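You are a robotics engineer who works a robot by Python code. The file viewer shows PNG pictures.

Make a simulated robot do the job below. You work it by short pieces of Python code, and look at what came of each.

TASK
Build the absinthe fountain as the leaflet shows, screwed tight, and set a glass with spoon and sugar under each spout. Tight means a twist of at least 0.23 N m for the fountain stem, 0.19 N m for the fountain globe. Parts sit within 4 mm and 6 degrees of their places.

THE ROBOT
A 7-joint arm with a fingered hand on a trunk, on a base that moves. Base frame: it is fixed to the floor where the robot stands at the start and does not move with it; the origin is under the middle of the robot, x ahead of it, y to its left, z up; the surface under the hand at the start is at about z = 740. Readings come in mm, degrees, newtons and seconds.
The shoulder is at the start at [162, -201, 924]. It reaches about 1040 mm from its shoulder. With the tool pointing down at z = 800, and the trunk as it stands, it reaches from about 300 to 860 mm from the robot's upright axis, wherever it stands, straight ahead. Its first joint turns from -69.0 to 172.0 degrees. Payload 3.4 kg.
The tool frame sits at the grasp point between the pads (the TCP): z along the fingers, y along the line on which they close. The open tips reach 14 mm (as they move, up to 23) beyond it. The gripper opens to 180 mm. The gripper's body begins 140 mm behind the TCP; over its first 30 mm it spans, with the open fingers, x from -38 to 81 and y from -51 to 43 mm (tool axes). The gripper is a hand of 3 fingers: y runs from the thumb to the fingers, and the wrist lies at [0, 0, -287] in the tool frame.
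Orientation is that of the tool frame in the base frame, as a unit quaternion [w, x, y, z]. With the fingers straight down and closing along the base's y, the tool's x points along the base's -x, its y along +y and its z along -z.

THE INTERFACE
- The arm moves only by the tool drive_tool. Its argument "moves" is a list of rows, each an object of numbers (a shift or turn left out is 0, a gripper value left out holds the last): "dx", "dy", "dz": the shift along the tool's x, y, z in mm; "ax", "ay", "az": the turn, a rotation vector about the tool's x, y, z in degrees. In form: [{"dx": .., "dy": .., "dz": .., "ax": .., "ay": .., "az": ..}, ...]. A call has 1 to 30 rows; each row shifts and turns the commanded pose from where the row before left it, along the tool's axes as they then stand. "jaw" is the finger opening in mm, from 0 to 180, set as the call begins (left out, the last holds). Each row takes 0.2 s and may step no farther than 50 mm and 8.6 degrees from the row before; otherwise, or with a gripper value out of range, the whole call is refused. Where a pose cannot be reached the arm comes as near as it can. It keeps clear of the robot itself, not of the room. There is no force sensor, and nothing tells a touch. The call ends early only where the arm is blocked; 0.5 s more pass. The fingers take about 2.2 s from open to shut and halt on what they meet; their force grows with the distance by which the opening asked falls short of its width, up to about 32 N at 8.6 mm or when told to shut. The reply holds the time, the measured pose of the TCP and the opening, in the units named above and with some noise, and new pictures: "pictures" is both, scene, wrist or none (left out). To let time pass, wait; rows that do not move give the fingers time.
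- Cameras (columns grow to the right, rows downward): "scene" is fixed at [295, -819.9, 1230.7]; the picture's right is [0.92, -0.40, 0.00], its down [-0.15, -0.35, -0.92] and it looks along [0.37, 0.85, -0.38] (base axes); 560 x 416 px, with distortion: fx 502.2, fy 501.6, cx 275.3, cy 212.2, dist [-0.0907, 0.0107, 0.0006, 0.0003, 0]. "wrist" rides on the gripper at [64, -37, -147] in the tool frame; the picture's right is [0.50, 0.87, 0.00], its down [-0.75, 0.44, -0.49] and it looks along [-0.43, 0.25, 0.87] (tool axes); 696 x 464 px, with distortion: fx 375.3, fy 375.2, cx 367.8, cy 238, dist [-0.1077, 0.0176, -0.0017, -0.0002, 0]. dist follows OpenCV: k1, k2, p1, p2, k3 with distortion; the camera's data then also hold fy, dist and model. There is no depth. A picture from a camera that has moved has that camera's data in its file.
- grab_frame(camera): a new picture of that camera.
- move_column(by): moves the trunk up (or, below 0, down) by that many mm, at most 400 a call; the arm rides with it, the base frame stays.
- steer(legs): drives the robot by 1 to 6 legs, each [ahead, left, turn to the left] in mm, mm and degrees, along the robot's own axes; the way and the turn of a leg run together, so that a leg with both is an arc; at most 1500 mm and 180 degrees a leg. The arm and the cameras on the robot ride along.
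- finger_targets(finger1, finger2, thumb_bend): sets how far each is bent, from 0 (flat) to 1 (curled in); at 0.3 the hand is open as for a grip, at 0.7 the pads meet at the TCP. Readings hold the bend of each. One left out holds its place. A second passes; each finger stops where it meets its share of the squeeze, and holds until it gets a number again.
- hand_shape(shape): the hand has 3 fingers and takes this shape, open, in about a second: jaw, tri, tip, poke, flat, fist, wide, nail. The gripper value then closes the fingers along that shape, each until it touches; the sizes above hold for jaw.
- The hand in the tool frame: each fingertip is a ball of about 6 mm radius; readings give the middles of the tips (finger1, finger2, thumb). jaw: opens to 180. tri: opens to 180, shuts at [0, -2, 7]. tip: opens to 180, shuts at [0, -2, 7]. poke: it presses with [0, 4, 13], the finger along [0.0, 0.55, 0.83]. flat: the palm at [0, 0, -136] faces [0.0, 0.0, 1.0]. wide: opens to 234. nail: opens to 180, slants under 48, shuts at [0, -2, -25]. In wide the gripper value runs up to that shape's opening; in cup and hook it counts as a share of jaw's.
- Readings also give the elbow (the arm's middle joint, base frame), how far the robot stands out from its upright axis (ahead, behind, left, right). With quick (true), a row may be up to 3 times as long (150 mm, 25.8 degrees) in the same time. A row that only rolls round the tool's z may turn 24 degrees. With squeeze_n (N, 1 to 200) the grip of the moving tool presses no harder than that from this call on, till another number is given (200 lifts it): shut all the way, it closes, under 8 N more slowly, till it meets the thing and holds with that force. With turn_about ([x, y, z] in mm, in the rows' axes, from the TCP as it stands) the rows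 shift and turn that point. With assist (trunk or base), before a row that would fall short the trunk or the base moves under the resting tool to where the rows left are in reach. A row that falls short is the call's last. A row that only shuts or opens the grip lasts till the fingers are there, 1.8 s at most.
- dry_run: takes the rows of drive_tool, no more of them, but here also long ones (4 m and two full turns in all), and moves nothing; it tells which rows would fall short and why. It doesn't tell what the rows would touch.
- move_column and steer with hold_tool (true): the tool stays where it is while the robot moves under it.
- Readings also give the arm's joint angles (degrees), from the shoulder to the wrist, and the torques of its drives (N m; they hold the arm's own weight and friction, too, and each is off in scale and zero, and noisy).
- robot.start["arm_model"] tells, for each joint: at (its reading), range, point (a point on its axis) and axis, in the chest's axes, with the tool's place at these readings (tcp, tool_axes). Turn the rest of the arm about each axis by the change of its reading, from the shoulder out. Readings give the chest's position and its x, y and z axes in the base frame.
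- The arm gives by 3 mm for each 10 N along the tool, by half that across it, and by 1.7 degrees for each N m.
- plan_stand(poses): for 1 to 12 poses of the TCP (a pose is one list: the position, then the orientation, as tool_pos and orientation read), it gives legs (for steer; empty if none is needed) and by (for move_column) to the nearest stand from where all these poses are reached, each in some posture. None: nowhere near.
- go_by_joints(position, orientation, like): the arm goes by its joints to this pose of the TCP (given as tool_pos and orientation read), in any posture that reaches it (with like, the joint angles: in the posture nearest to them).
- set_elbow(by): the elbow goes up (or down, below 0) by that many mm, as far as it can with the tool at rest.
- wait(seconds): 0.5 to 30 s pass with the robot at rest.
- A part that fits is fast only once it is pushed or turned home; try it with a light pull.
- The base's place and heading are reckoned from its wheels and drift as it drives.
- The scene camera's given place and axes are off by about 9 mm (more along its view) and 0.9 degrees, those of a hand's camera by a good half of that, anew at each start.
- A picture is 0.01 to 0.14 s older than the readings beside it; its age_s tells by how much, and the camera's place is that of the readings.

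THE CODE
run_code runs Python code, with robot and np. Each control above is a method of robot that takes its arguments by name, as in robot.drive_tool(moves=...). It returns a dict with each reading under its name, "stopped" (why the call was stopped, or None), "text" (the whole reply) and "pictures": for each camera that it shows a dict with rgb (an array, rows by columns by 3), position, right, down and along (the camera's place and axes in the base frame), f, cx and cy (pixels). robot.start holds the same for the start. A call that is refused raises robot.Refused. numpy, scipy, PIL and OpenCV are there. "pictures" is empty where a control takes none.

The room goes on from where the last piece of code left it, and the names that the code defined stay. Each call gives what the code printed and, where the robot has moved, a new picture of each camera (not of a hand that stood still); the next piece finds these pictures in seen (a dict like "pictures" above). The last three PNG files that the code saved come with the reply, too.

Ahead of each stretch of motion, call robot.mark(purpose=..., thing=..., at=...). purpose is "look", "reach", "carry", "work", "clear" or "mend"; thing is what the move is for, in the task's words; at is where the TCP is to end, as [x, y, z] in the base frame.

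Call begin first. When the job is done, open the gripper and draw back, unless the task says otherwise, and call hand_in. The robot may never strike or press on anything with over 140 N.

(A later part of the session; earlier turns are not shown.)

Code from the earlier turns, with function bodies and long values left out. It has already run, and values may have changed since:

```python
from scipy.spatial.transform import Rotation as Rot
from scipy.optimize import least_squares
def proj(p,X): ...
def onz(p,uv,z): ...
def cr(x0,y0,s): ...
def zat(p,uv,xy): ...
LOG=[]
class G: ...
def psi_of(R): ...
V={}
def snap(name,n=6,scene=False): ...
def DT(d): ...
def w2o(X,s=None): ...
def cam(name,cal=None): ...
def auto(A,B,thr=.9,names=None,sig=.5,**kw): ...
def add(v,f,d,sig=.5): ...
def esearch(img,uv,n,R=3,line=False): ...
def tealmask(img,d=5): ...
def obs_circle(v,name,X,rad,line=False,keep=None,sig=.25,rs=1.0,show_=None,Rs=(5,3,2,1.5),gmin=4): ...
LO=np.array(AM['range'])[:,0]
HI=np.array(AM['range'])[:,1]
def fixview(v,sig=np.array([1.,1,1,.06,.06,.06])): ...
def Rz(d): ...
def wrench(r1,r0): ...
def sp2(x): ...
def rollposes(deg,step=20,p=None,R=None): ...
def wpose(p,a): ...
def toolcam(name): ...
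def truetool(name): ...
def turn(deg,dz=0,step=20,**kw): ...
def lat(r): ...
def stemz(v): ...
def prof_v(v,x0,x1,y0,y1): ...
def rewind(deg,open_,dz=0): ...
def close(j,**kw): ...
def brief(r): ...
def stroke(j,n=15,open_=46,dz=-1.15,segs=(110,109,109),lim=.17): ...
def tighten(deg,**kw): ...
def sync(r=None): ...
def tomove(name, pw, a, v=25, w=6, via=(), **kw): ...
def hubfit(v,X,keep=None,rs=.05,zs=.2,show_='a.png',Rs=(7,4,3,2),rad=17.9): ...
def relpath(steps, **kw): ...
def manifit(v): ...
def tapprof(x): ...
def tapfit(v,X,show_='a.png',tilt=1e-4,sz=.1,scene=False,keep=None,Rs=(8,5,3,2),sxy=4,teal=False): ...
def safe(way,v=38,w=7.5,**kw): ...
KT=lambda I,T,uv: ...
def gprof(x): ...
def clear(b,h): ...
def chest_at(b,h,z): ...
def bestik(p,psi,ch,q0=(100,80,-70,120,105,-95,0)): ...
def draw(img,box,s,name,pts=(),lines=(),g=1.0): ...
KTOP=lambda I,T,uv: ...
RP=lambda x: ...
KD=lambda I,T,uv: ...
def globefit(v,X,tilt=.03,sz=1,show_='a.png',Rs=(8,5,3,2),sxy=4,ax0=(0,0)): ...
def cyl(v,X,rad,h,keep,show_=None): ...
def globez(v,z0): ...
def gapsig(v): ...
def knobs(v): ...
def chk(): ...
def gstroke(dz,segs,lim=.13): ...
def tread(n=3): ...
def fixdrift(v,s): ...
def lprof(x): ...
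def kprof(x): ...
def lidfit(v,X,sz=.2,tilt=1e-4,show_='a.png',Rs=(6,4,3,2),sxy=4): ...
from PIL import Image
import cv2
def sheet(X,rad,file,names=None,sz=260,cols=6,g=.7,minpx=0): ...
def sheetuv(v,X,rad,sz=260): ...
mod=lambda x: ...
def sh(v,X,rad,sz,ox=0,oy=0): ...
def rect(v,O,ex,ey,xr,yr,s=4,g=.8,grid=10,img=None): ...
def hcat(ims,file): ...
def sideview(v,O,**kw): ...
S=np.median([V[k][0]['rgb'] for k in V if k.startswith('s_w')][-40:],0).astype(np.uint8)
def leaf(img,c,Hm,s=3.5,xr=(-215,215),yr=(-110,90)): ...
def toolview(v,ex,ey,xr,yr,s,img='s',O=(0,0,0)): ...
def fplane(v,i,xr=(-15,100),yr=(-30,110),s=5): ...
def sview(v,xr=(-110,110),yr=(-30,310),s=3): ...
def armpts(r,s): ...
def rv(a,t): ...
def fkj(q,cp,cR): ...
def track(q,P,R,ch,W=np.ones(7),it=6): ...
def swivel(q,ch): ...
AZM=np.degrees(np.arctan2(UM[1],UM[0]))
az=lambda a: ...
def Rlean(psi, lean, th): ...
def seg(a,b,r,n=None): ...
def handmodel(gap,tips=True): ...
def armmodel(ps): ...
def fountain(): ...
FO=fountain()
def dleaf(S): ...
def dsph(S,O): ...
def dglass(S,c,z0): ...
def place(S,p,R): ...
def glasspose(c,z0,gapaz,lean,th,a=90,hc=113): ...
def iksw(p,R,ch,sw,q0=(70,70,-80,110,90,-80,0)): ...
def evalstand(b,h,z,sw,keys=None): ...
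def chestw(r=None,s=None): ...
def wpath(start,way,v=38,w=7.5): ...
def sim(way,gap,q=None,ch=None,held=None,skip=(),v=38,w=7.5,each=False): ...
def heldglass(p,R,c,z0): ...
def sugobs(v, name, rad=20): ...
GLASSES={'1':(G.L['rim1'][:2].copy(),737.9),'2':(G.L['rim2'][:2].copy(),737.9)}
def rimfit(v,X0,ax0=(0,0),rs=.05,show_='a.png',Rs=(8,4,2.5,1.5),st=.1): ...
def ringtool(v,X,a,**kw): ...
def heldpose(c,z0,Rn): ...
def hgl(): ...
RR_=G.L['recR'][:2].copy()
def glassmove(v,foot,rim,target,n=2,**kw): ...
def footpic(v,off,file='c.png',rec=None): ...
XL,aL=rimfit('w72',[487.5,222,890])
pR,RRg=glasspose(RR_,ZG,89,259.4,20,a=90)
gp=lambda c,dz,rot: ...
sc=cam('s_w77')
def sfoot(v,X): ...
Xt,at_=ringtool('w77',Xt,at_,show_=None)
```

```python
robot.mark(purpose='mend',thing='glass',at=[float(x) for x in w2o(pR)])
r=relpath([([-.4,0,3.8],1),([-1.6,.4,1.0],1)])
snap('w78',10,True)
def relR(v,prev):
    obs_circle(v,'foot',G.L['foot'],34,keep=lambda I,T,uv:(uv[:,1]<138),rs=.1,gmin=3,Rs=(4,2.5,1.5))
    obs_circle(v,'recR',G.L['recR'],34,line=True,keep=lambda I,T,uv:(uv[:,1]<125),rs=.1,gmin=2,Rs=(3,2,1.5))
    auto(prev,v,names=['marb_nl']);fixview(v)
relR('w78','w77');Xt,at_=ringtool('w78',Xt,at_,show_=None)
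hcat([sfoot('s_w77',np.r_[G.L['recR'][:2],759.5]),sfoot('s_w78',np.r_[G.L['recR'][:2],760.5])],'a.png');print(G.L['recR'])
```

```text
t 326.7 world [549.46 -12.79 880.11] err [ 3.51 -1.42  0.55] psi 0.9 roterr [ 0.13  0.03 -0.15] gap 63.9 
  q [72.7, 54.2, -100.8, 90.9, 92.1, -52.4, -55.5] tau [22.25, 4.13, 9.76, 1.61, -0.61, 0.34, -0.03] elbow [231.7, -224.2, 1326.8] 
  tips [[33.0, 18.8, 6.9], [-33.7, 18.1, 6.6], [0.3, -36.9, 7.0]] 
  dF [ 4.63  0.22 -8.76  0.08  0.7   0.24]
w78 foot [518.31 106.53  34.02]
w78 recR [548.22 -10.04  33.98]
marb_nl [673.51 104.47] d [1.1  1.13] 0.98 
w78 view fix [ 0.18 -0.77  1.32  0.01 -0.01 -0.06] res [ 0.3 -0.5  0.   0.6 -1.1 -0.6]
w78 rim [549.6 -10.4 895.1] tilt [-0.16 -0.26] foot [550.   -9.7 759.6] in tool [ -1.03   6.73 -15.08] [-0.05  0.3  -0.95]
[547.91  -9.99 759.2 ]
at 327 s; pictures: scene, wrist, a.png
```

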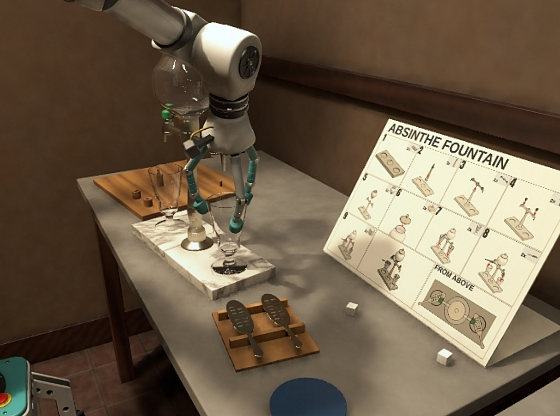

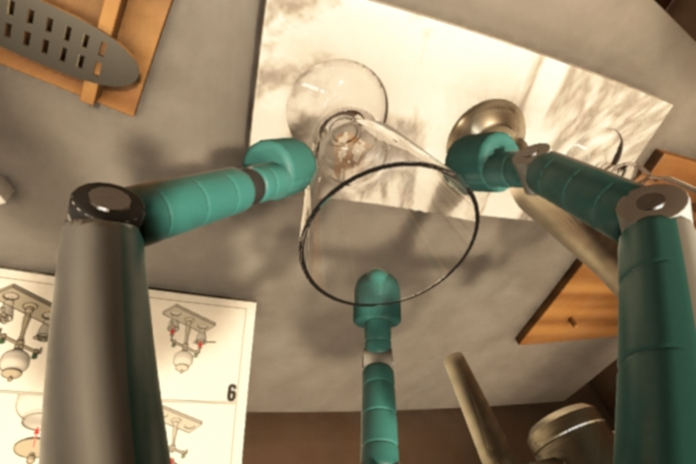

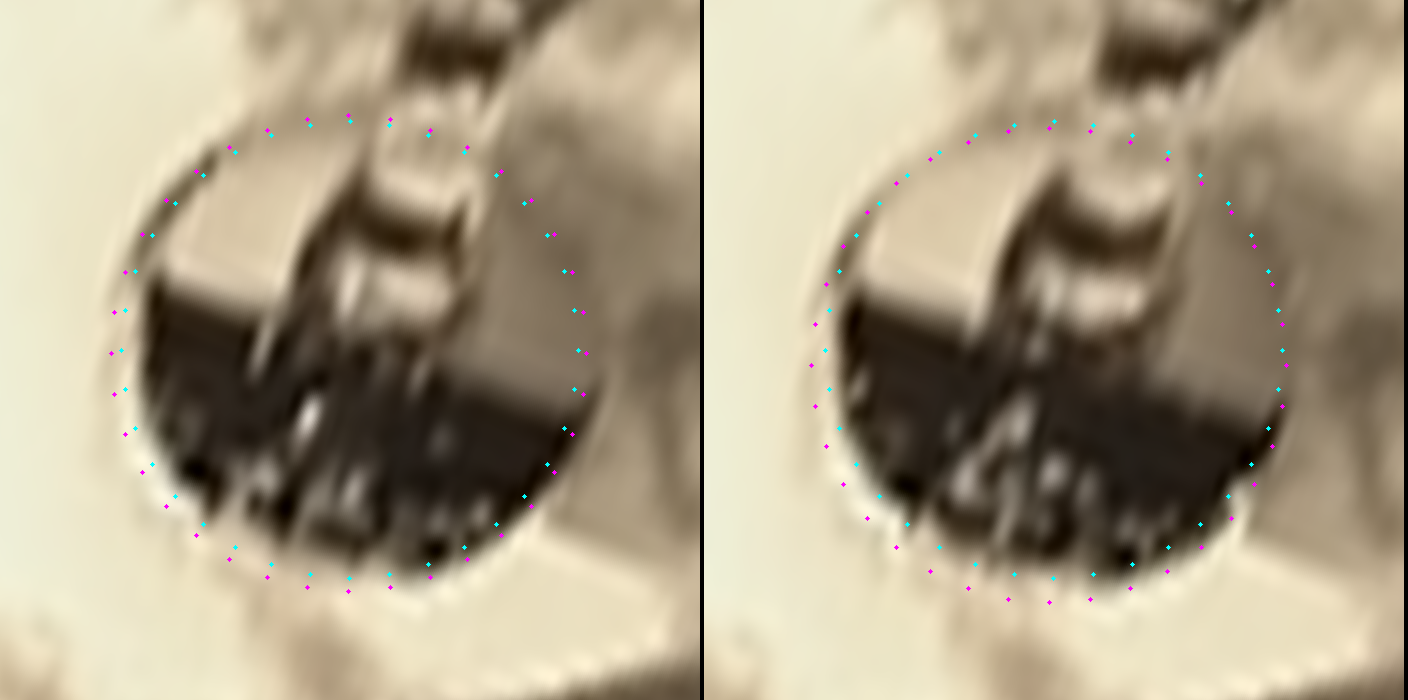

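```python
r=relpath([([-2.2,-.2,0],1),([-.2,0,-3.5],1),([0,0,-2.0],1)])
snap('w79',10,True)
relR('w79','w78');Xt,at_=ringtool('w79',Xt,at_,show_=None)
hcat([sfoot('s_w78',np.r_[G.L['recR'][:2],760.5]),sfoot('s_w79',np.r_[G.L['recR'][:2],756.5])],'a.png')
```

```text
t 327.9 world [546.5  -11.97 874.07] err [ 2.95 -0.41  0.01] psi 0.7 roterr [ 0.16  0.15 -0.26] gap 63.9 
  q [72.4, 54.1, -101.7, 90.8, 92.0, -51.2, -55.5] tau [21.17, 2.9, 9.78, 1.14, -0.51, 0.18, -0.04] elbow [234.2, -221.7, 1324.4] 
  tips [[33.0, 18.8, 6.9], [-33.7, 18.1, 6.6], [0.3, -36.9, 7.0]] 
  dF [-3.92 -0.49  2.76 -0.08 -1.17 -0.38]
w79 foot [518.   105.77  33.97]
w79 recR [547.54  -9.89  33.71]
marb_nl [674.73 109.08] d [ 0.43 -0.62] 1.00 
w79 view fix [-0.11  0.12  0.15 -0.   -0.01 -0.02] res [ 1.4 -1.3 -0.5  0.7 -1.2  0.4]
w79 rim [546.9 -10.2 890.5] tilt [ 0.1  -0.26] foot [546.7  -9.6 755. ] in tool [ -1.01   6.64 -15.19] [-0.05  0.3  -0.95]
at 328 s; pictures: scene, wrist, a.png
```

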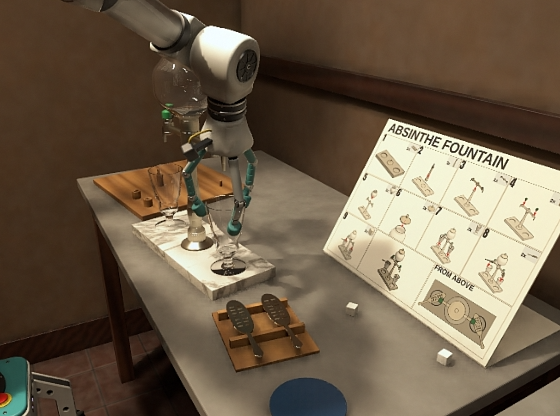

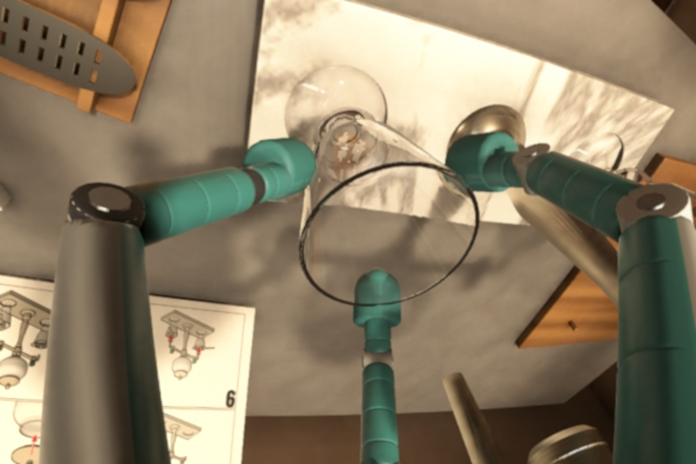

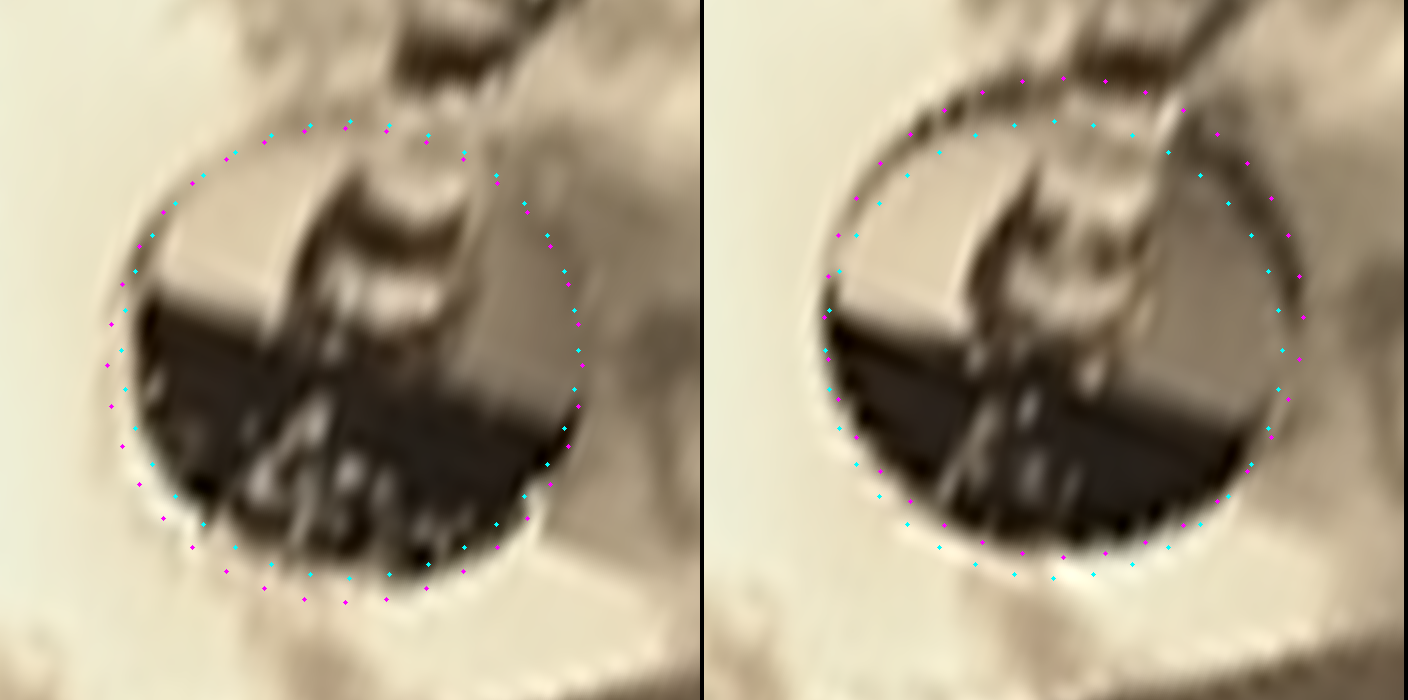

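```python
robot.mark(purpose='clear',thing='glass',at=[float(x) for x in G.p-60*G.R[:,2]])
r=close(100,squeeze_n=200);brief(r)
snap('w80',12,True);relR('w80','w79')
XR,aR=rimfit('w80',[547,-10,890]);print(G.L['recR'])
GLASSES['1']=(XR[:2],XR[2]-135.5)
ims=[]
for v,k in [('w64b','sp1'),('w64b','sp2'),('w80','sp2'),('s62','sp1')]:
    t,e=G.L[k+'t'],G.L[k+'e'];ex=(e-t)/np.linalg.norm(e-t);ey=np.cross([0,0,1],ex)
    ims.append(rect(v,t,ex,ey,(-10,165),(-22,22),s=8))
Image.fromarray(np.vstack(ims)).save('b.png')
draw(S,(205,285,325,375),12,'c.png',g=.7);
```

```text
t 329.7 q7 -55.6 tau7 -0.11 gap 99.9 rad [56.6 55.6 55.9] lat [-0.4  0.3 -0.4] tipz [8.6 8.2 7.5] pos [548.9, -10.9, 875.2] 
w80 foot [517.96 105.94  33.99]
w80 recR [547.5   -9.93  33.72]
marb_nl [674.9  109.42] d [ 0.38 -0.04] 0.99 
w80 view fix [-0.13  0.11  0.29  0.   -0.01 -0.03] res [ 1.  -1.5 -0.4  0.8 -1.   0.3]
w80 rim [547.4 -10.3 889.7] tilt [-0.2  -0.31] foot [547.8  -9.5 754.2] in tool [ -1.47   6.8  -14.33] [-0.05  0.3  -0.95]
[547.91  -9.99 759.2 ]
at 330 s; pictures: scene, wrist, a.png, b.png, c.png
```

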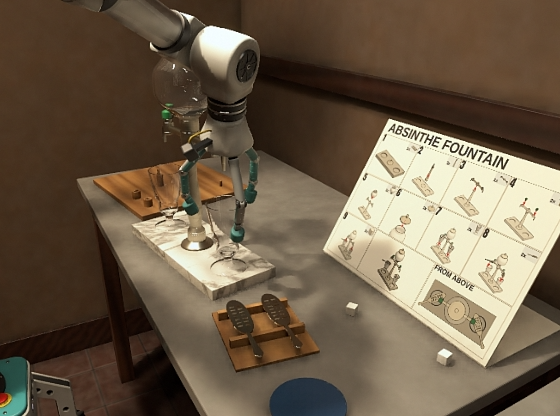

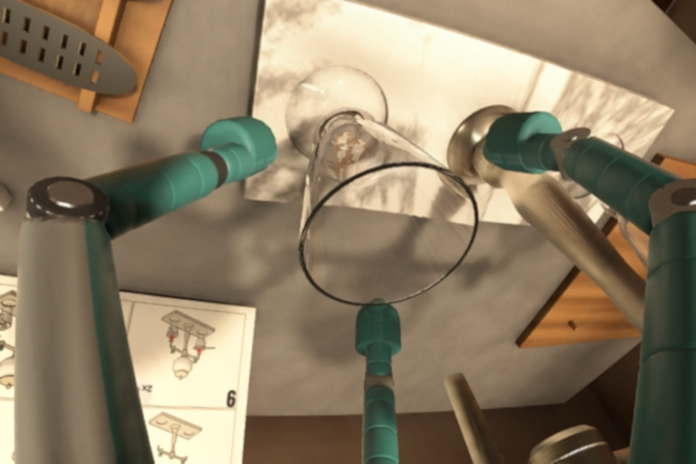

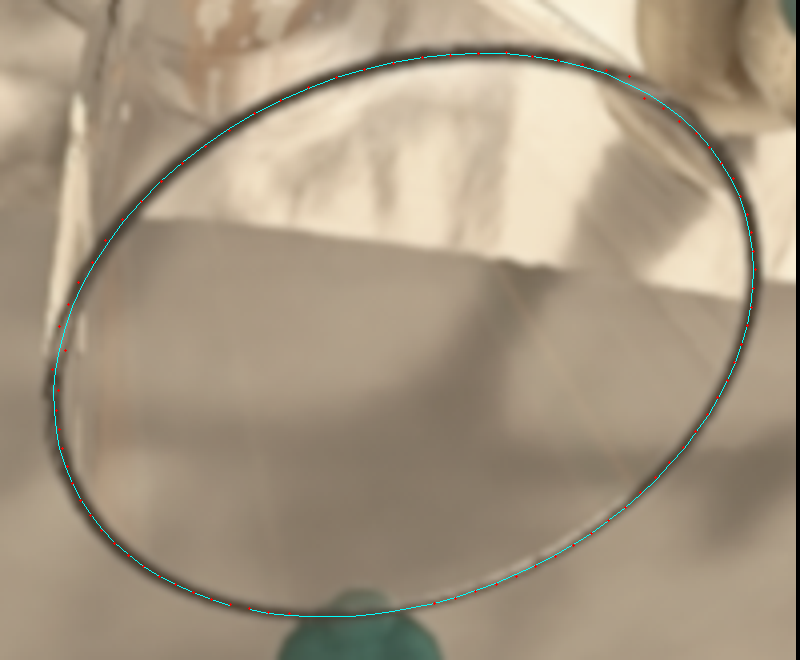

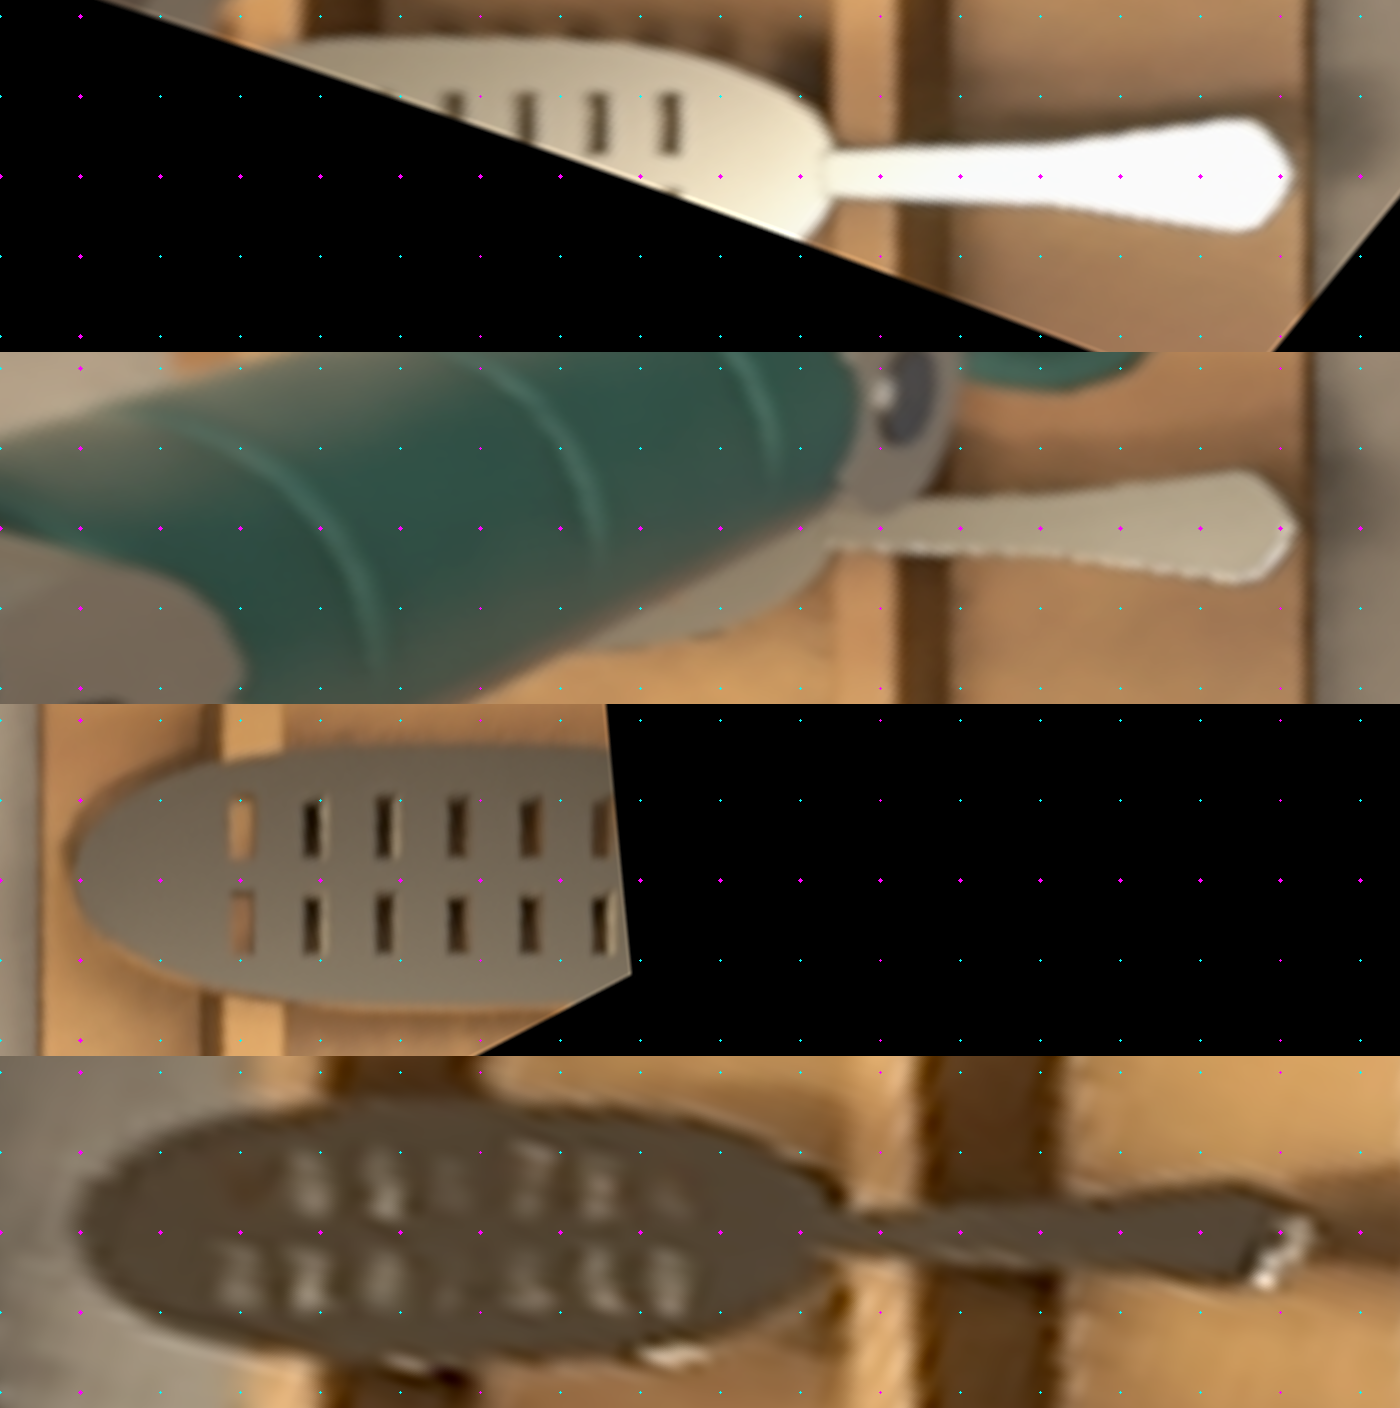

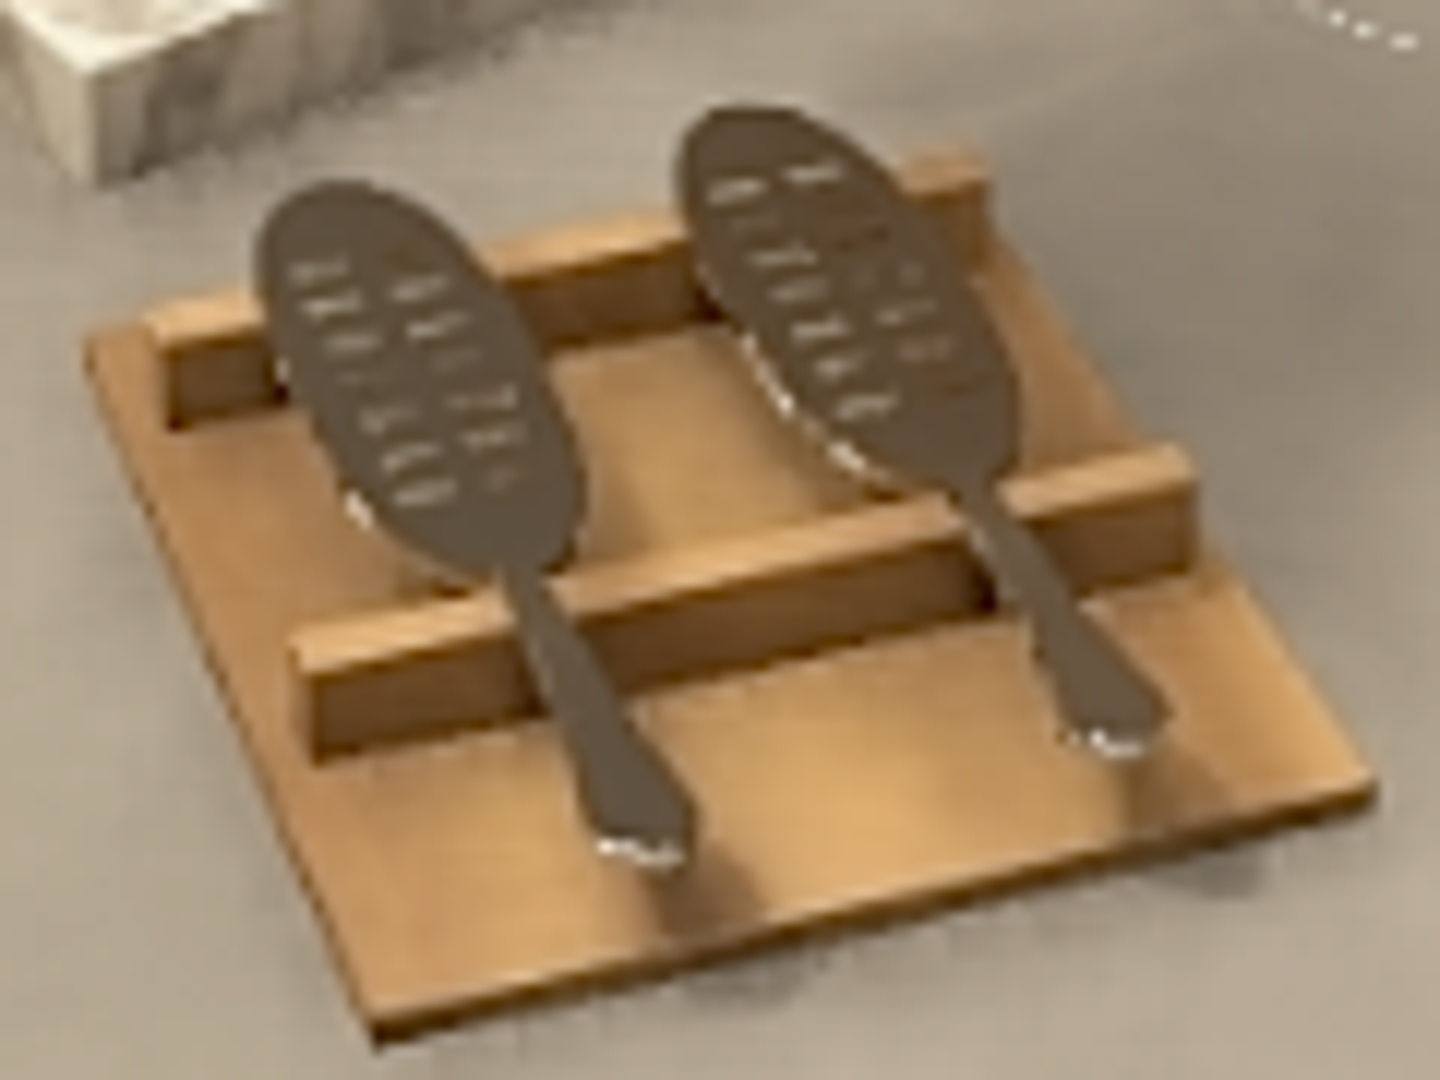

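```python
f=cr(205,285,12);sc=cam('s62');zb=G.L['rack_a'][2];print('board',zb)
for bot,top in [((315,766),(303,674)),((1193,571),(1197,478)),((170,433),(161,348))]:
    B=onz(sc,f(*bot),zb);print(B,zat(sc,f(*top),B[:2]))
B=onz(sc,f(375,1022),zb);print(B,zat(sc,f(378,1052),B[:2]))
# spoon model: extruded outline
def spoon_outline(s,n=1.5):
    Lb,Wb,ex,x1,w0,w1,x2,w2,Lt=s
    t=np.linspace(np.pi,0.02,90);x=Lb/2+Lb/2*np.sign(np.cos(t))*np.abs(np.cos(t))**(2/ex);y=Wb*np.abs(np.sin(t))**(2/ex);k=(x<Lb/2)|(y>w0+1)
    hb=np.c_[x,y][k];hh=np.vstack([np.linspace([Lb,w0],[x1,w1],14),np.linspace([x1,w1],[x2,w2],14)[1:],np.linspace([x2+2.2,w2-.9],[Lt,0.3],6)]);h=np.vstack([hb,hh])
    return h,len(hb)
SP0=np.array([96,17,2.5,122,3.2,4.3,145.5,7.2,153])
def spoon_pts(s,O,Rs,tb,th,cpos):
    h,nb=spoon_outline(s);out=[];nor=[]
    for sg in (1,-1):
        q=h*[1,sg];tg=np.gradient(q,axis=0);n=np.c_[-tg[:,1],tg[:,0]]*sg;n/=np.linalg.norm(n,axis=1)[:,None]+1e-9
        P=O+np.c_[q,np.zeros(len(q))]@Rs.T;N=np.c_[n,np.zeros(len(n))]@Rs.T;T=np.where(np.arange(len(q))<nb,tb,th)
        away=((cpos-P)*N).sum(1)<0;out.append(P+np.outer(away*T,Rs[:,2]));nor.append(N)
    return np.vstack(out),np.vstack(nor)
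def edgefit(views,model,x0,sig0,Rs=(4,2.5,1.5),gmin=3,show_=None,keep=None,quiet=False):
    # model(x,view_key,campos)->(points,normals)
    x=np.array(x0,float);x0=x.copy();cams={k:cam(k[0]) for k in views};tm={k:tealmask(cams[k]['rgb'],2 if k[0][0]=='s' else 4) for k in views}
    for R in Rs:
        D=[]
        for k in views:
            c=cams[k];P,N=model(x,k,c['position']);uv=proj(c,P);n=proj(c,P+.5*N)-uv
            tg=proj(c,P+.5*np.cross(N,[0,0,1]))-uv;n2=np.c_[-tg[:,1],tg[:,0]];n2*=np.sign((n2*n).sum(1))[:,None];n=n2/np.linalg.norm(n2,axis=1)[:,None]
            H,W=c['rgb'].shape[:2];ins=(uv[:,0]>6)&(uv[:,1]>6)&(uv[:,0]<W-7)&(uv[:,1]<H-7);uvc=np.clip(uv,6,[W-7,H-7])
            off,g=esearch(c['rgb'],uvc,n,R,False);ok=ins&(g>gmin)&~tm[k][uvc[:,1].astype(int),uvc[:,0].astype(int)]
            if keep: ok&=keep(k,uv,P)
            D.append((k,ok,(uv+off[:,None]*n)[ok],n[ok],np.minimum(g[ok]/12,1)))
        def res(x): return np.concatenate([((proj(cams[k],model(x,k,cams[k]['position'])[0][ok])-e)*n).sum(1)*w/.5 for k,ok,e,n,w in D if ok.any()]+[(x-x0)/sig0])
        o=least_squares(res,x,loss='cauchy');x=o.x
    sd=np.sqrt(np.diag(np.linalg.pinv(o.jac.T@o.jac)))
    if not quiet: print('fit',x,'\n +-',sd,'rms %.2f'%(np.sqrt(np.mean(o.fun**2))*.5),[int(d[1].sum()) for d in D])
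    if show_:
        ims=[]
        for k,ok,e,n,w in D:
            if not ok.any(): continue
            c=cams[k];A=proj(c,model(x,k,c['position'])[0]);H,W=c['rgb'].shape[:2];lo=np.maximum(A.min(0)-10,0).astype(int);hi=np.minimum(A.max(0)+10,[W,H]).astype(int)
            s=int(max(1,min(10,900/(hi[1]-lo[1]),(1600/len(D))/(hi[0]-lo[0]))));im=draw(c['rgb'],(*lo,*hi),s,None,g=.7)
            for q in A: cv2.circle(im,tuple(((q-lo+.5)*s-.5).round().astype(int).tolist()),1,(0,255,255),-1)
            for q in e: cv2.circle(im,tuple(((q-lo+.5)*s-.5).round().astype(int).tolist()),1,(255,0,0),-1)
            ims.append(im)
        hcat(ims,show_)
    return x
_so=spoon_outline
def spoon_outline(s):
    Lb,Wb,ex,x1,w0,w1,x2,w2,Lt=s
    t=np.linspace(np.pi-.03,0.22,60);x=Lb/2+Lb/2*np.sign(np.cos(t))*np.abs(np.cos(t))**(2/ex);y=Wb*np.abs(np.sin(t))**(2/ex)
    hb=np.c_[x,y];hh=np.vstack([np.linspace([Lb+2,w0],[x1,w1],14),np.linspace([x1,w1],[x2,w2],14)[1:],np.linspace([x2+2.6,w2-1.3],[Lt-.6,.8],5)]);return np.vstack([hb,hh]),len(hb)
def m2(x,k,cp):
    i=0 if k[1]==1 else 3;return spoon_pts(x[9:18],np.array([x[i],x[i+1],x[6]]),Rz(x[i+2]),x[7],x[8],cp)
x0=np.r_[514.6,-125,266.7,574.9,-128.6,266.7,759.7,2,2.5,SP0]
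xs=edgefit([('w34',1),('w34',2),('w51',1),('w64b',1),('w64b',2),('w80',2),('w68',1),('s62',1),('s62',2),('w62',1),('w29',1),('w29',2)],m2,x0,np.r_[3,3,2,3,3,2,2,1,1,2,1,.3,2,1,1,1,1,2],show_='a.png')
```

```text
board 743.2056076547578
[ 480.26 -222.39  743.21] [ 479.39 -222.13  757.53]
[ 598.69 -229.76  743.21] [ 598.86 -229.85  758.02]
[ 484.87 -147.43  743.21] [ 484.37 -147.29  757.1 ]
[ 471.51 -270.26  743.21] [ 471.69 -270.32  738.64]
fit [ 514.99 -125.6   266.6   575.05 -129.15  266.52  761.4     0.66    0.56   95.3    16.72    2.46  122.49    2.97    3.89  144.9     6.96  153.25] 
 +- [0.06 0.13 0.04 0.1  0.17 0.06 0.19 0.25 0.33 0.26 0.06 0.03 1.36 0.1  0.15 0.3  0.1  0.38] rms 0.52 [179, 183, 184, 97, 82, 64, 132, 181, 182, 184, 182, 180]
at 330 s; pictures: a.png
```

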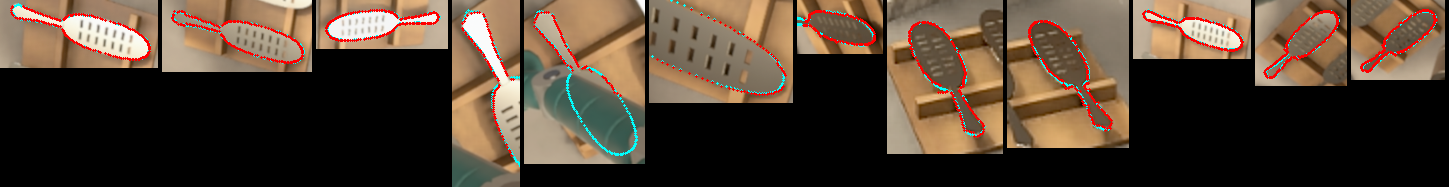

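```python
SP=xs[9:18].copy();SPN={1:(np.array([xs[0],xs[1],759.8]),xs[2]),2:(np.array([xs[3],xs[4],759.8]),xs[5])}
def spoonpose(tip,ha,th=11,xb=125,dzb=-.6):
    # tip: mid-plane point of the blade's tip; ha: azimuth of the handle; side balls at xb along the spoon
    R=Rlean(180-90-(ha+180),ha+180,th);return np.array(tip)+az(ha)*xb+[0,0,dzb]-R@[0,5.95,7],R
def heldspoon(p,R,tip,ha):
    h,_=spoon_outline(SP);h=h[::3];q=np.vstack([h,h*[1,-1]]);P=tip+np.c_[q,np.zeros(len(q))]@Rz(ha).T;return np.c_[(P-p)@R,np.full(len(P),1.5)]
ZS=891.5
tipL=np.r_[XL[:2],ZS]-az(AZM+45)*47.65;tipR=np.r_[XR[:2],ZS]-az(AZM+135)*47.65
ch=chestw()
for th in (6,9,11):
    for nm,tip,ha in (('L',tipL,AZM+45),('R',tipR,AZM+135)):
        p,R=spoonpose(tip,ha,th);H=place(handmodel([12,12,43]),p,R);row=[]
        for sw in (0,15,30,45):
            q,e=iksw(p,R,ch,sw);row.append((sw,round(dsph(armmodel(fkj(q,*ch)[2]),FO)),round(np.minimum(q-LO,HI-q).min()),round(q[6])))
        print(th,nm,p.round(),'hand-F',round(dsph(H,FO)),'glass',round(min(dglass(H,*GLASSES[k]) for k in GLASSES)),row)
print(swivel(np.array(G.r['joint angles']),ch))
```

```text
6 L [417. 264. 898.] hand-F 46 glass 24 [(0, 36, 36, 116), (15, 44, 30, 119), (30, 54, 17, 120), (45, 60, 7, 120)]
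6 R [505. -81. 898.] hand-F 43 glass 25 [(0, 63, 35, -13), (15, 63, 37, -10), (30, 63, 17, -8), (45, 63, 1, -8)]
9 L [417. 264. 899.] hand-F 38 glass 24 [(0, 26, 38, 113), (15, 34, 31, 115), (30, 42, 18, 115), (45, 48, 8, 113)]
9 R [506. -81. 899.] hand-F 36 glass 24 [(0, 50, 32, -12), (15, 50, 37, -9), (30, 50, 17, -7), (45, 50, 2, -7)]
11 L [417. 263. 899.] hand-F 33 glass 24 [(0, 19, 39, 110), (15, 28, 32, 112), (30, 34, 19, 112), (45, 41, 8, 109)]
11 R [506. -81. 899.] hand-F 31 glass 24 [(0, 42, 31, -11), (15, 42, 37, -8), (30, 42, 18, -7), (45, 42, 2, -7)]
14.204781834528584
at 330 s; pictures: none, as the robot has not moved
```

```python
TH=9
ps1,Rs1=spoonpose(*SPN[1],TH);print(ps1,psi_of(Rs1))
p0,R0=truetool('w80')
way=[(p0-R0[:,2]*42,R0),(np.r_[RR_+az(268)[:2]*65,928],R0),(np.array([522,-170,900.]),Rlean(2,259,7)),(ps1+[0,0,42],Rs1)]
q=sim(way,100,each=True)
```

```text
[ 507.28 -255.15  767.04] 3.4026432944005878
[544. -19. 903.] [108.  38. 999. 212.  17. 868.  46.   0.] [  75.   56. -101.   93.   93.  -54.  -55.] 13
[545. -45. 924.] [139.  39. 999. 223.  30. 889.  47.   0.] [  76.   58. -100.   92.   95.  -56.  -59.] 13
[545. -89. 927.] [176.  55. 999. 229.  42. 894.  47.   0.] [  77.   60. -100.   90.   97.  -59.  -63.] 14
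[ 535. -129.  918.] [193.  82. 999. 235.  57. 889.  46.   0.] [  77.   61. -101.   89.   94.  -60.  -63.] 15
[ 523. -165.  902.] [204. 115. 999. 239.  81. 878.  44.   0.] [  76.   62. -103.   88.   91.  -60.  -63.] 16
[ 517. -197.  882.] [205. 143. 999. 235. 108. 864.  42.   0.] [  75.   62. -105.   86.   86.  -60.  -61.] 18
[ 511. -226.  853.] [192. 165. 999. 226. 137. 835.  39.   0.] [  73.   60. -108.   83.   81.  -58.  -59.] 21
[ 508. -246.  825.] [179. 177. 999. 217. 148. 805.  37.   0.] [  71.   57. -110.   79.   78.  -57.  -57.] 23
[ 507. -255.  809.] [171. 170. 999. 213. 155. 788.  36.   0.] [  69.   56. -111.   77.   76.  -56.  -56.] 24
9 rows; arm-F,hand-F,held-F,leaf,glass,zmin,qmargin [108.  38. 999. 212.  17. 788.  36.] ikerr 0.0 end q [  69.   56. -111.   77.   76.  -56.  -56.] sw 24 end [171. 170. 999. 213. 155. 788.  36.]
at 330 s; pictures: none, as the robot has not moved
```

```python
robot.mark(purpose='reach',thing='spoon',at=[float(x) for x in w2o(ps1)])
bend=lambda rho:float(0.7-(rho-6.2)/225)
def ft_(f1=None,f2=None,th=None):
    kw={k:bend(v) for k,v in (('finger1',f1),('finger2',f2),('thumb_bend',th)) if v is not None}
    r=robot.finger_targets(**kw);LOG.append(r);G.r=r;brief(r);print('  bend',r['bend'],r['shape']);return r
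r=safe(way,squeeze_n=10)
if r and not r['stopped']:
    snap('w81',8,True)
    ft_(17.5,17.5,34)
    snap('w82',10,True)
```

```text
t 332.0 world [ 504.97 -254.32  806.88] err [-2.32  0.84 -2.17] psi 3.6 roterr [-0.36  0.15  0.15] gap 100.0 
  q [69.4, 56.8, -110.0, 77.7, 76.0, -56.0, -55.7] tau [18.63, 5.92, 6.76, -0.01, -0.76, -0.11, -0.02] elbow [210.8, -234.3, 1308.6] 
  tips [[49.2, 28.0, 8.6], [-48.3, 27.5, 8.2], [-0.4, -55.9, 7.5]] 
t 333.5 q7 -55.5 tau7 -0.12 gap 38.8 rad [27.  25.4 35.8] lat [-0.1  0.  -0.1] tipz [8.6 8.8 7.3] pos [509.0, -252.2, 807.7] 
  bend [0.61, 0.61, 0.57] fingers
at 333 s; pictures: scene, wrist
```

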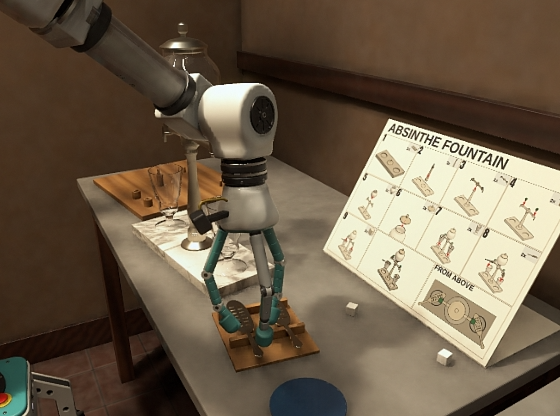

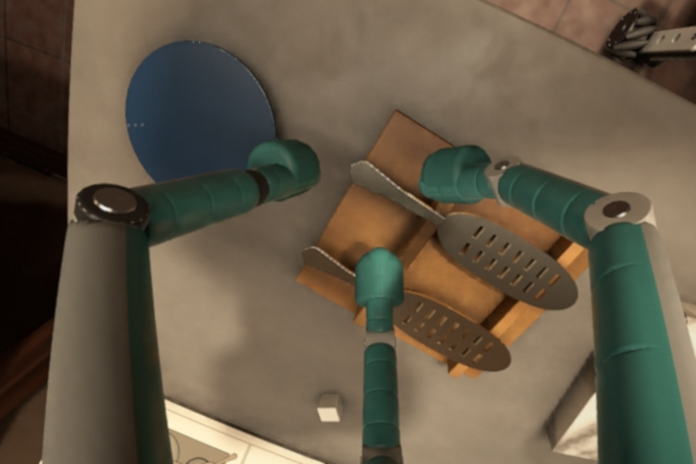

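```python
g=robot.grab_frame(camera='wrist');print({k:v for k,v in g.items() if k!='pictures'})
d=robot.dry_run(moves=[{}]);print(d['text'])
snap('w83',12,True)
def fitspoon(v,O,yaw,sz=1.5,show_='a.png',Rs=(7,4,2.5,1.5),pr=(0,0),sp=(1e-3,1e-3),views=None,gmin=3,keep=None):
    # O: blade tip on the top face; returns tip, yaw, pitch, roll
    def m(x,k,cp): return spoon_pts(SP,x[:3],Rz(x[3])@Rot.from_euler('yx',x[4:6],degrees=True).as_matrix(),0.01,0.01,cp)
    return edgefit([(u,1) for u in (views or [v])],m,np.r_[O,yaw,pr],np.r_[8,8,sz,4,sp],Rs=Rs,show_=show_,gmin=gmin,keep=keep)
x1=fitspoon('w83',[xs[0],xs[1],761.7],xs[2],sz=5)
print(truetool('w83')[0])
hcat([draw(V[v][0]['rgb'],(230,120,520,330),3,None) for v in('w82','w83')],'b.png')
```

```text
{'stopped': None, 'text': 'taken', 'taken': ''}
every row is in reach
fingertips at the last pose, as now bent (base frame): [[486.0, -238.0, 798.0], [531.0, -241.0, 798.0], [506.0, -288.0, 807.0]]
fit [ 514.06 -125.17  761.96  266.22   -0.     -0.  ] 
 +- [0.12 0.18 0.29 0.05 0.   0.  ] rms 0.45 [183]
[ 505.07 -253.91  807.21]
at 333 s; pictures: scene, wrist, a.png, b.png
```

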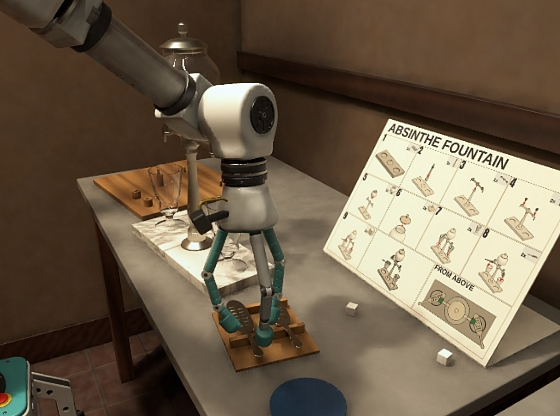

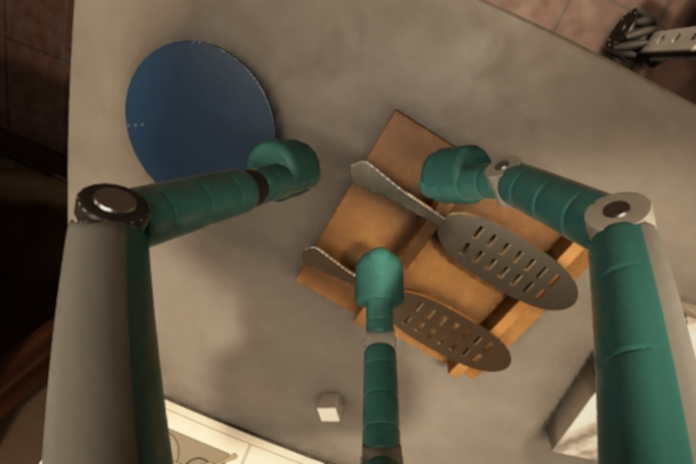

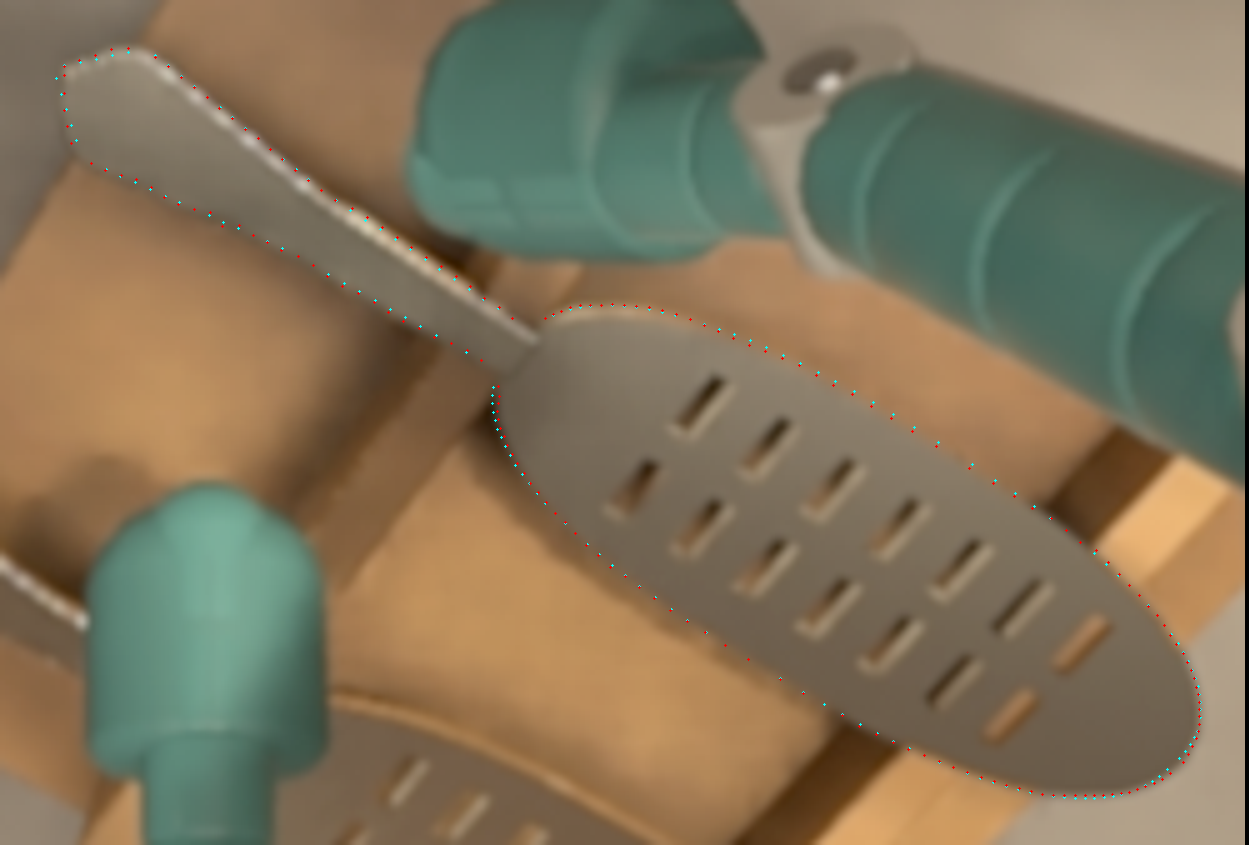

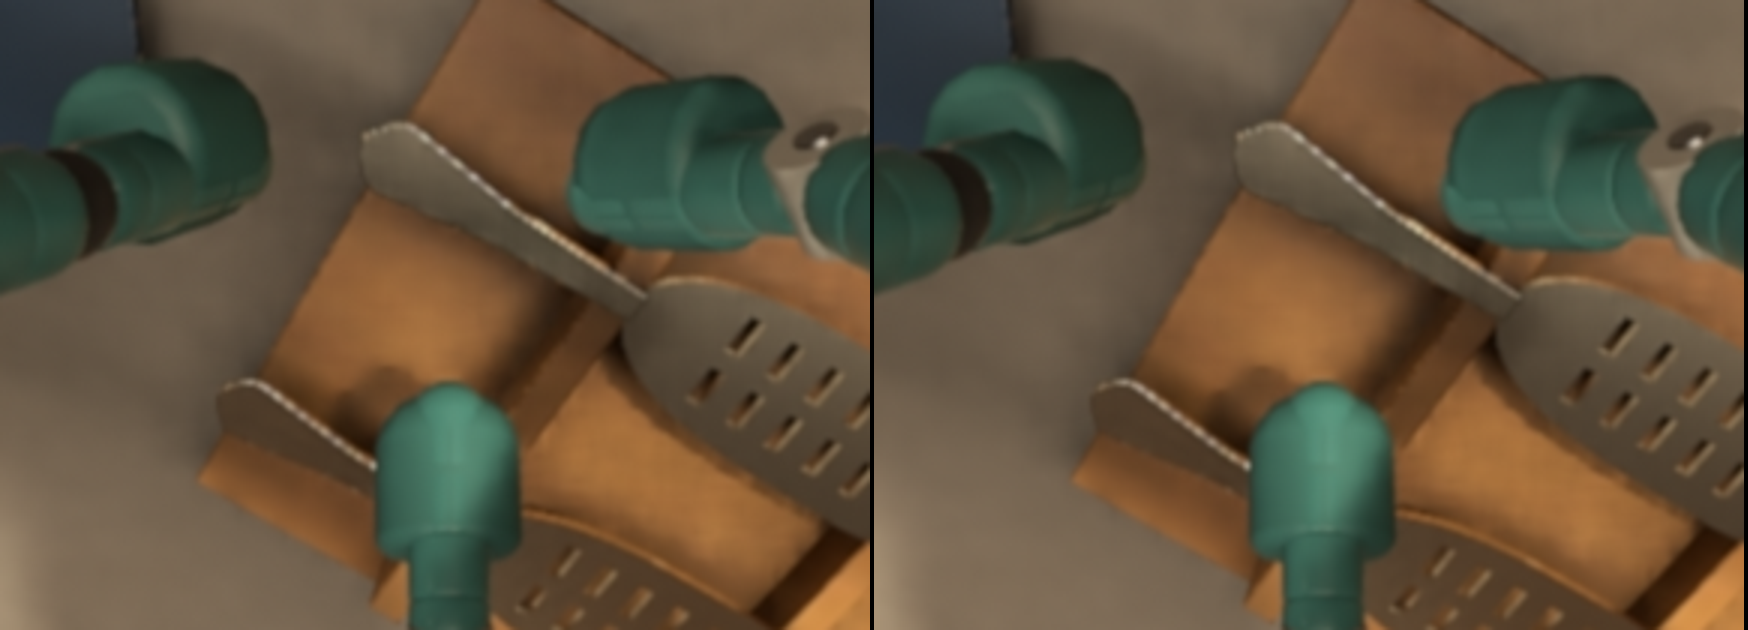

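```python
print(LOG[-1]['text']);print(bend(17.5),bend(34))
print([ (k,v) for k,v in robot.start.items() if k not in('pictures','text','arm_model')])
```

```text
clock: 333.5
tool_pos: [509.0, -252.2, 807.7]
orientation: [-0.004, 0.03, 0.997, -0.076]
finger_gap: 38.8
shape: fingers
bend: [0.61, 0.61, 0.57]
fingertips: [[23.4, 13.4, 8.6], [-22.0, 12.7, 8.8], [-0.1, -35.8, 7.3]]
joint angles: [69.5, 56.8, -110.0, 77.8, 75.9, -56.0, -55.5]
joint torques: [18.86, 5.35, 6.7, -0.12, -0.65, -0.17, -0.12]
elbow: [211.6, -233.3, 1311.5]
trunk travel left (down, up): [-512.0, 30.0]
robot x, y, heading: [-31.8, 270.4, 0.5]
stands out: [603.0, 287.0, 255.0, 596.0]
chest position: [-26.7, 261.3, 1403.6]
chest axes: [[0.9999, 0.0108, -0.0034], [-0.0108, 0.9999, 0.0057], [0.0035, -0.0057, 1.0]]
0.6497777777777778 0.5764444444444444
[('stopped', None), ('clock', 0.0), ('tool_pos', [310.5, 302.0, 1055.5]), ('orientation', [-0.001, 0.0, 1.0, 0.001]), ('finger_gap', 180.0), ('shape', 'jaw'), ('bend', [0.3, 0.3, 0.3]), ('fingertips', [[83.6, 47.5, 7.1], [-83.1, 47.1, 7.1], [-0.5, -95.5, 7.2]]), ('joint angles', [166.4, -23.6, -52.1, 72.1, 129.3, -112.4, 28.6]), ('joint torques', [10.25, 11.74, 5.97, -3.3, -0.71, -0.02, -0.06]), ('elbow', [377.5, -23.9, 1189.8]), ('trunk travel left (down, up)', [-40.0, 503.0]), ('robot x, y, heading', [-4.1, 1.3, 0.1]), ('stands out', [523.0, 255.0, 359.0, 278.0]), ('chest position', [149.5, 0.6, 932.9]), ('chest axes', [[0.8746, 0.0, -0.4849], [0.0, 1.0, 0.0], [0.4849, 0.0, 0.8746]])]
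at 333 s; pictures: none, as the robot has not moved
```

```python
pt,Rt=truetool('w83');tip=np.r_[x1[:2],x1[2]-1.9];ps,Rs=spoonpose(tip,x1[3],TH);d=ps+[0,0,13]-pt;print(d)
sync();r=relpath([(d*.8,1,Rs@Rt.T),(d*.2,1)]);print(r['bend'])
snap('w84',12,True)
def spoonerr(v,x,**kw):
    x=fitspoon(v,x[:3],x[3],sz=5,**kw);pt,Rt=truetool(v);ps,Rs=spoonpose(np.r_[x[:2],x[2]-1.9],x[3],TH)
    print('to go',ps-pt,'rot',Rot.from_matrix(Rs@Rt.T).as_rotvec(degrees=True));return x,ps-pt,Rs@Rt.T
x1,d,Q=spoonerr('w84',x1)
```

```text
[  0.44  -0.76 -26.91]
t 334.4 world [ 505.96 -254.51  779.4 ] err [-0.87  1.19 -1.14] psi 3.9 roterr [ 0.24 -0.1   0.15] gap 32.2 
  q [66.6, 54.4, -110.0, 74.0, 75.3, -53.6, -54.9] tau [19.28, 5.76, 5.98, -0.31, -0.74, -0.1, -0.06] elbow [217.6, -222.5, 1296.1] 
  tips [[15.8, 9.2, 7.0], [-15.5, 9.0, 7.8], [-0.1, -35.8, 7.3]] 
  dF [ 0.77  0.32  0.24  0.08  0.39 -0.01]
[0.65, 0.65, 0.57]
fit [ 513.65 -125.46  762.39  266.66   -0.      0.  ] 
 +- [0.24 0.15 0.45 0.06 0.   0.  ] rms 0.59 [143]
to go [  0.13  -0.52 -11.67] rot [0.24 0.11 0.57]
at 334 s; pictures: scene, wrist, a.png
```

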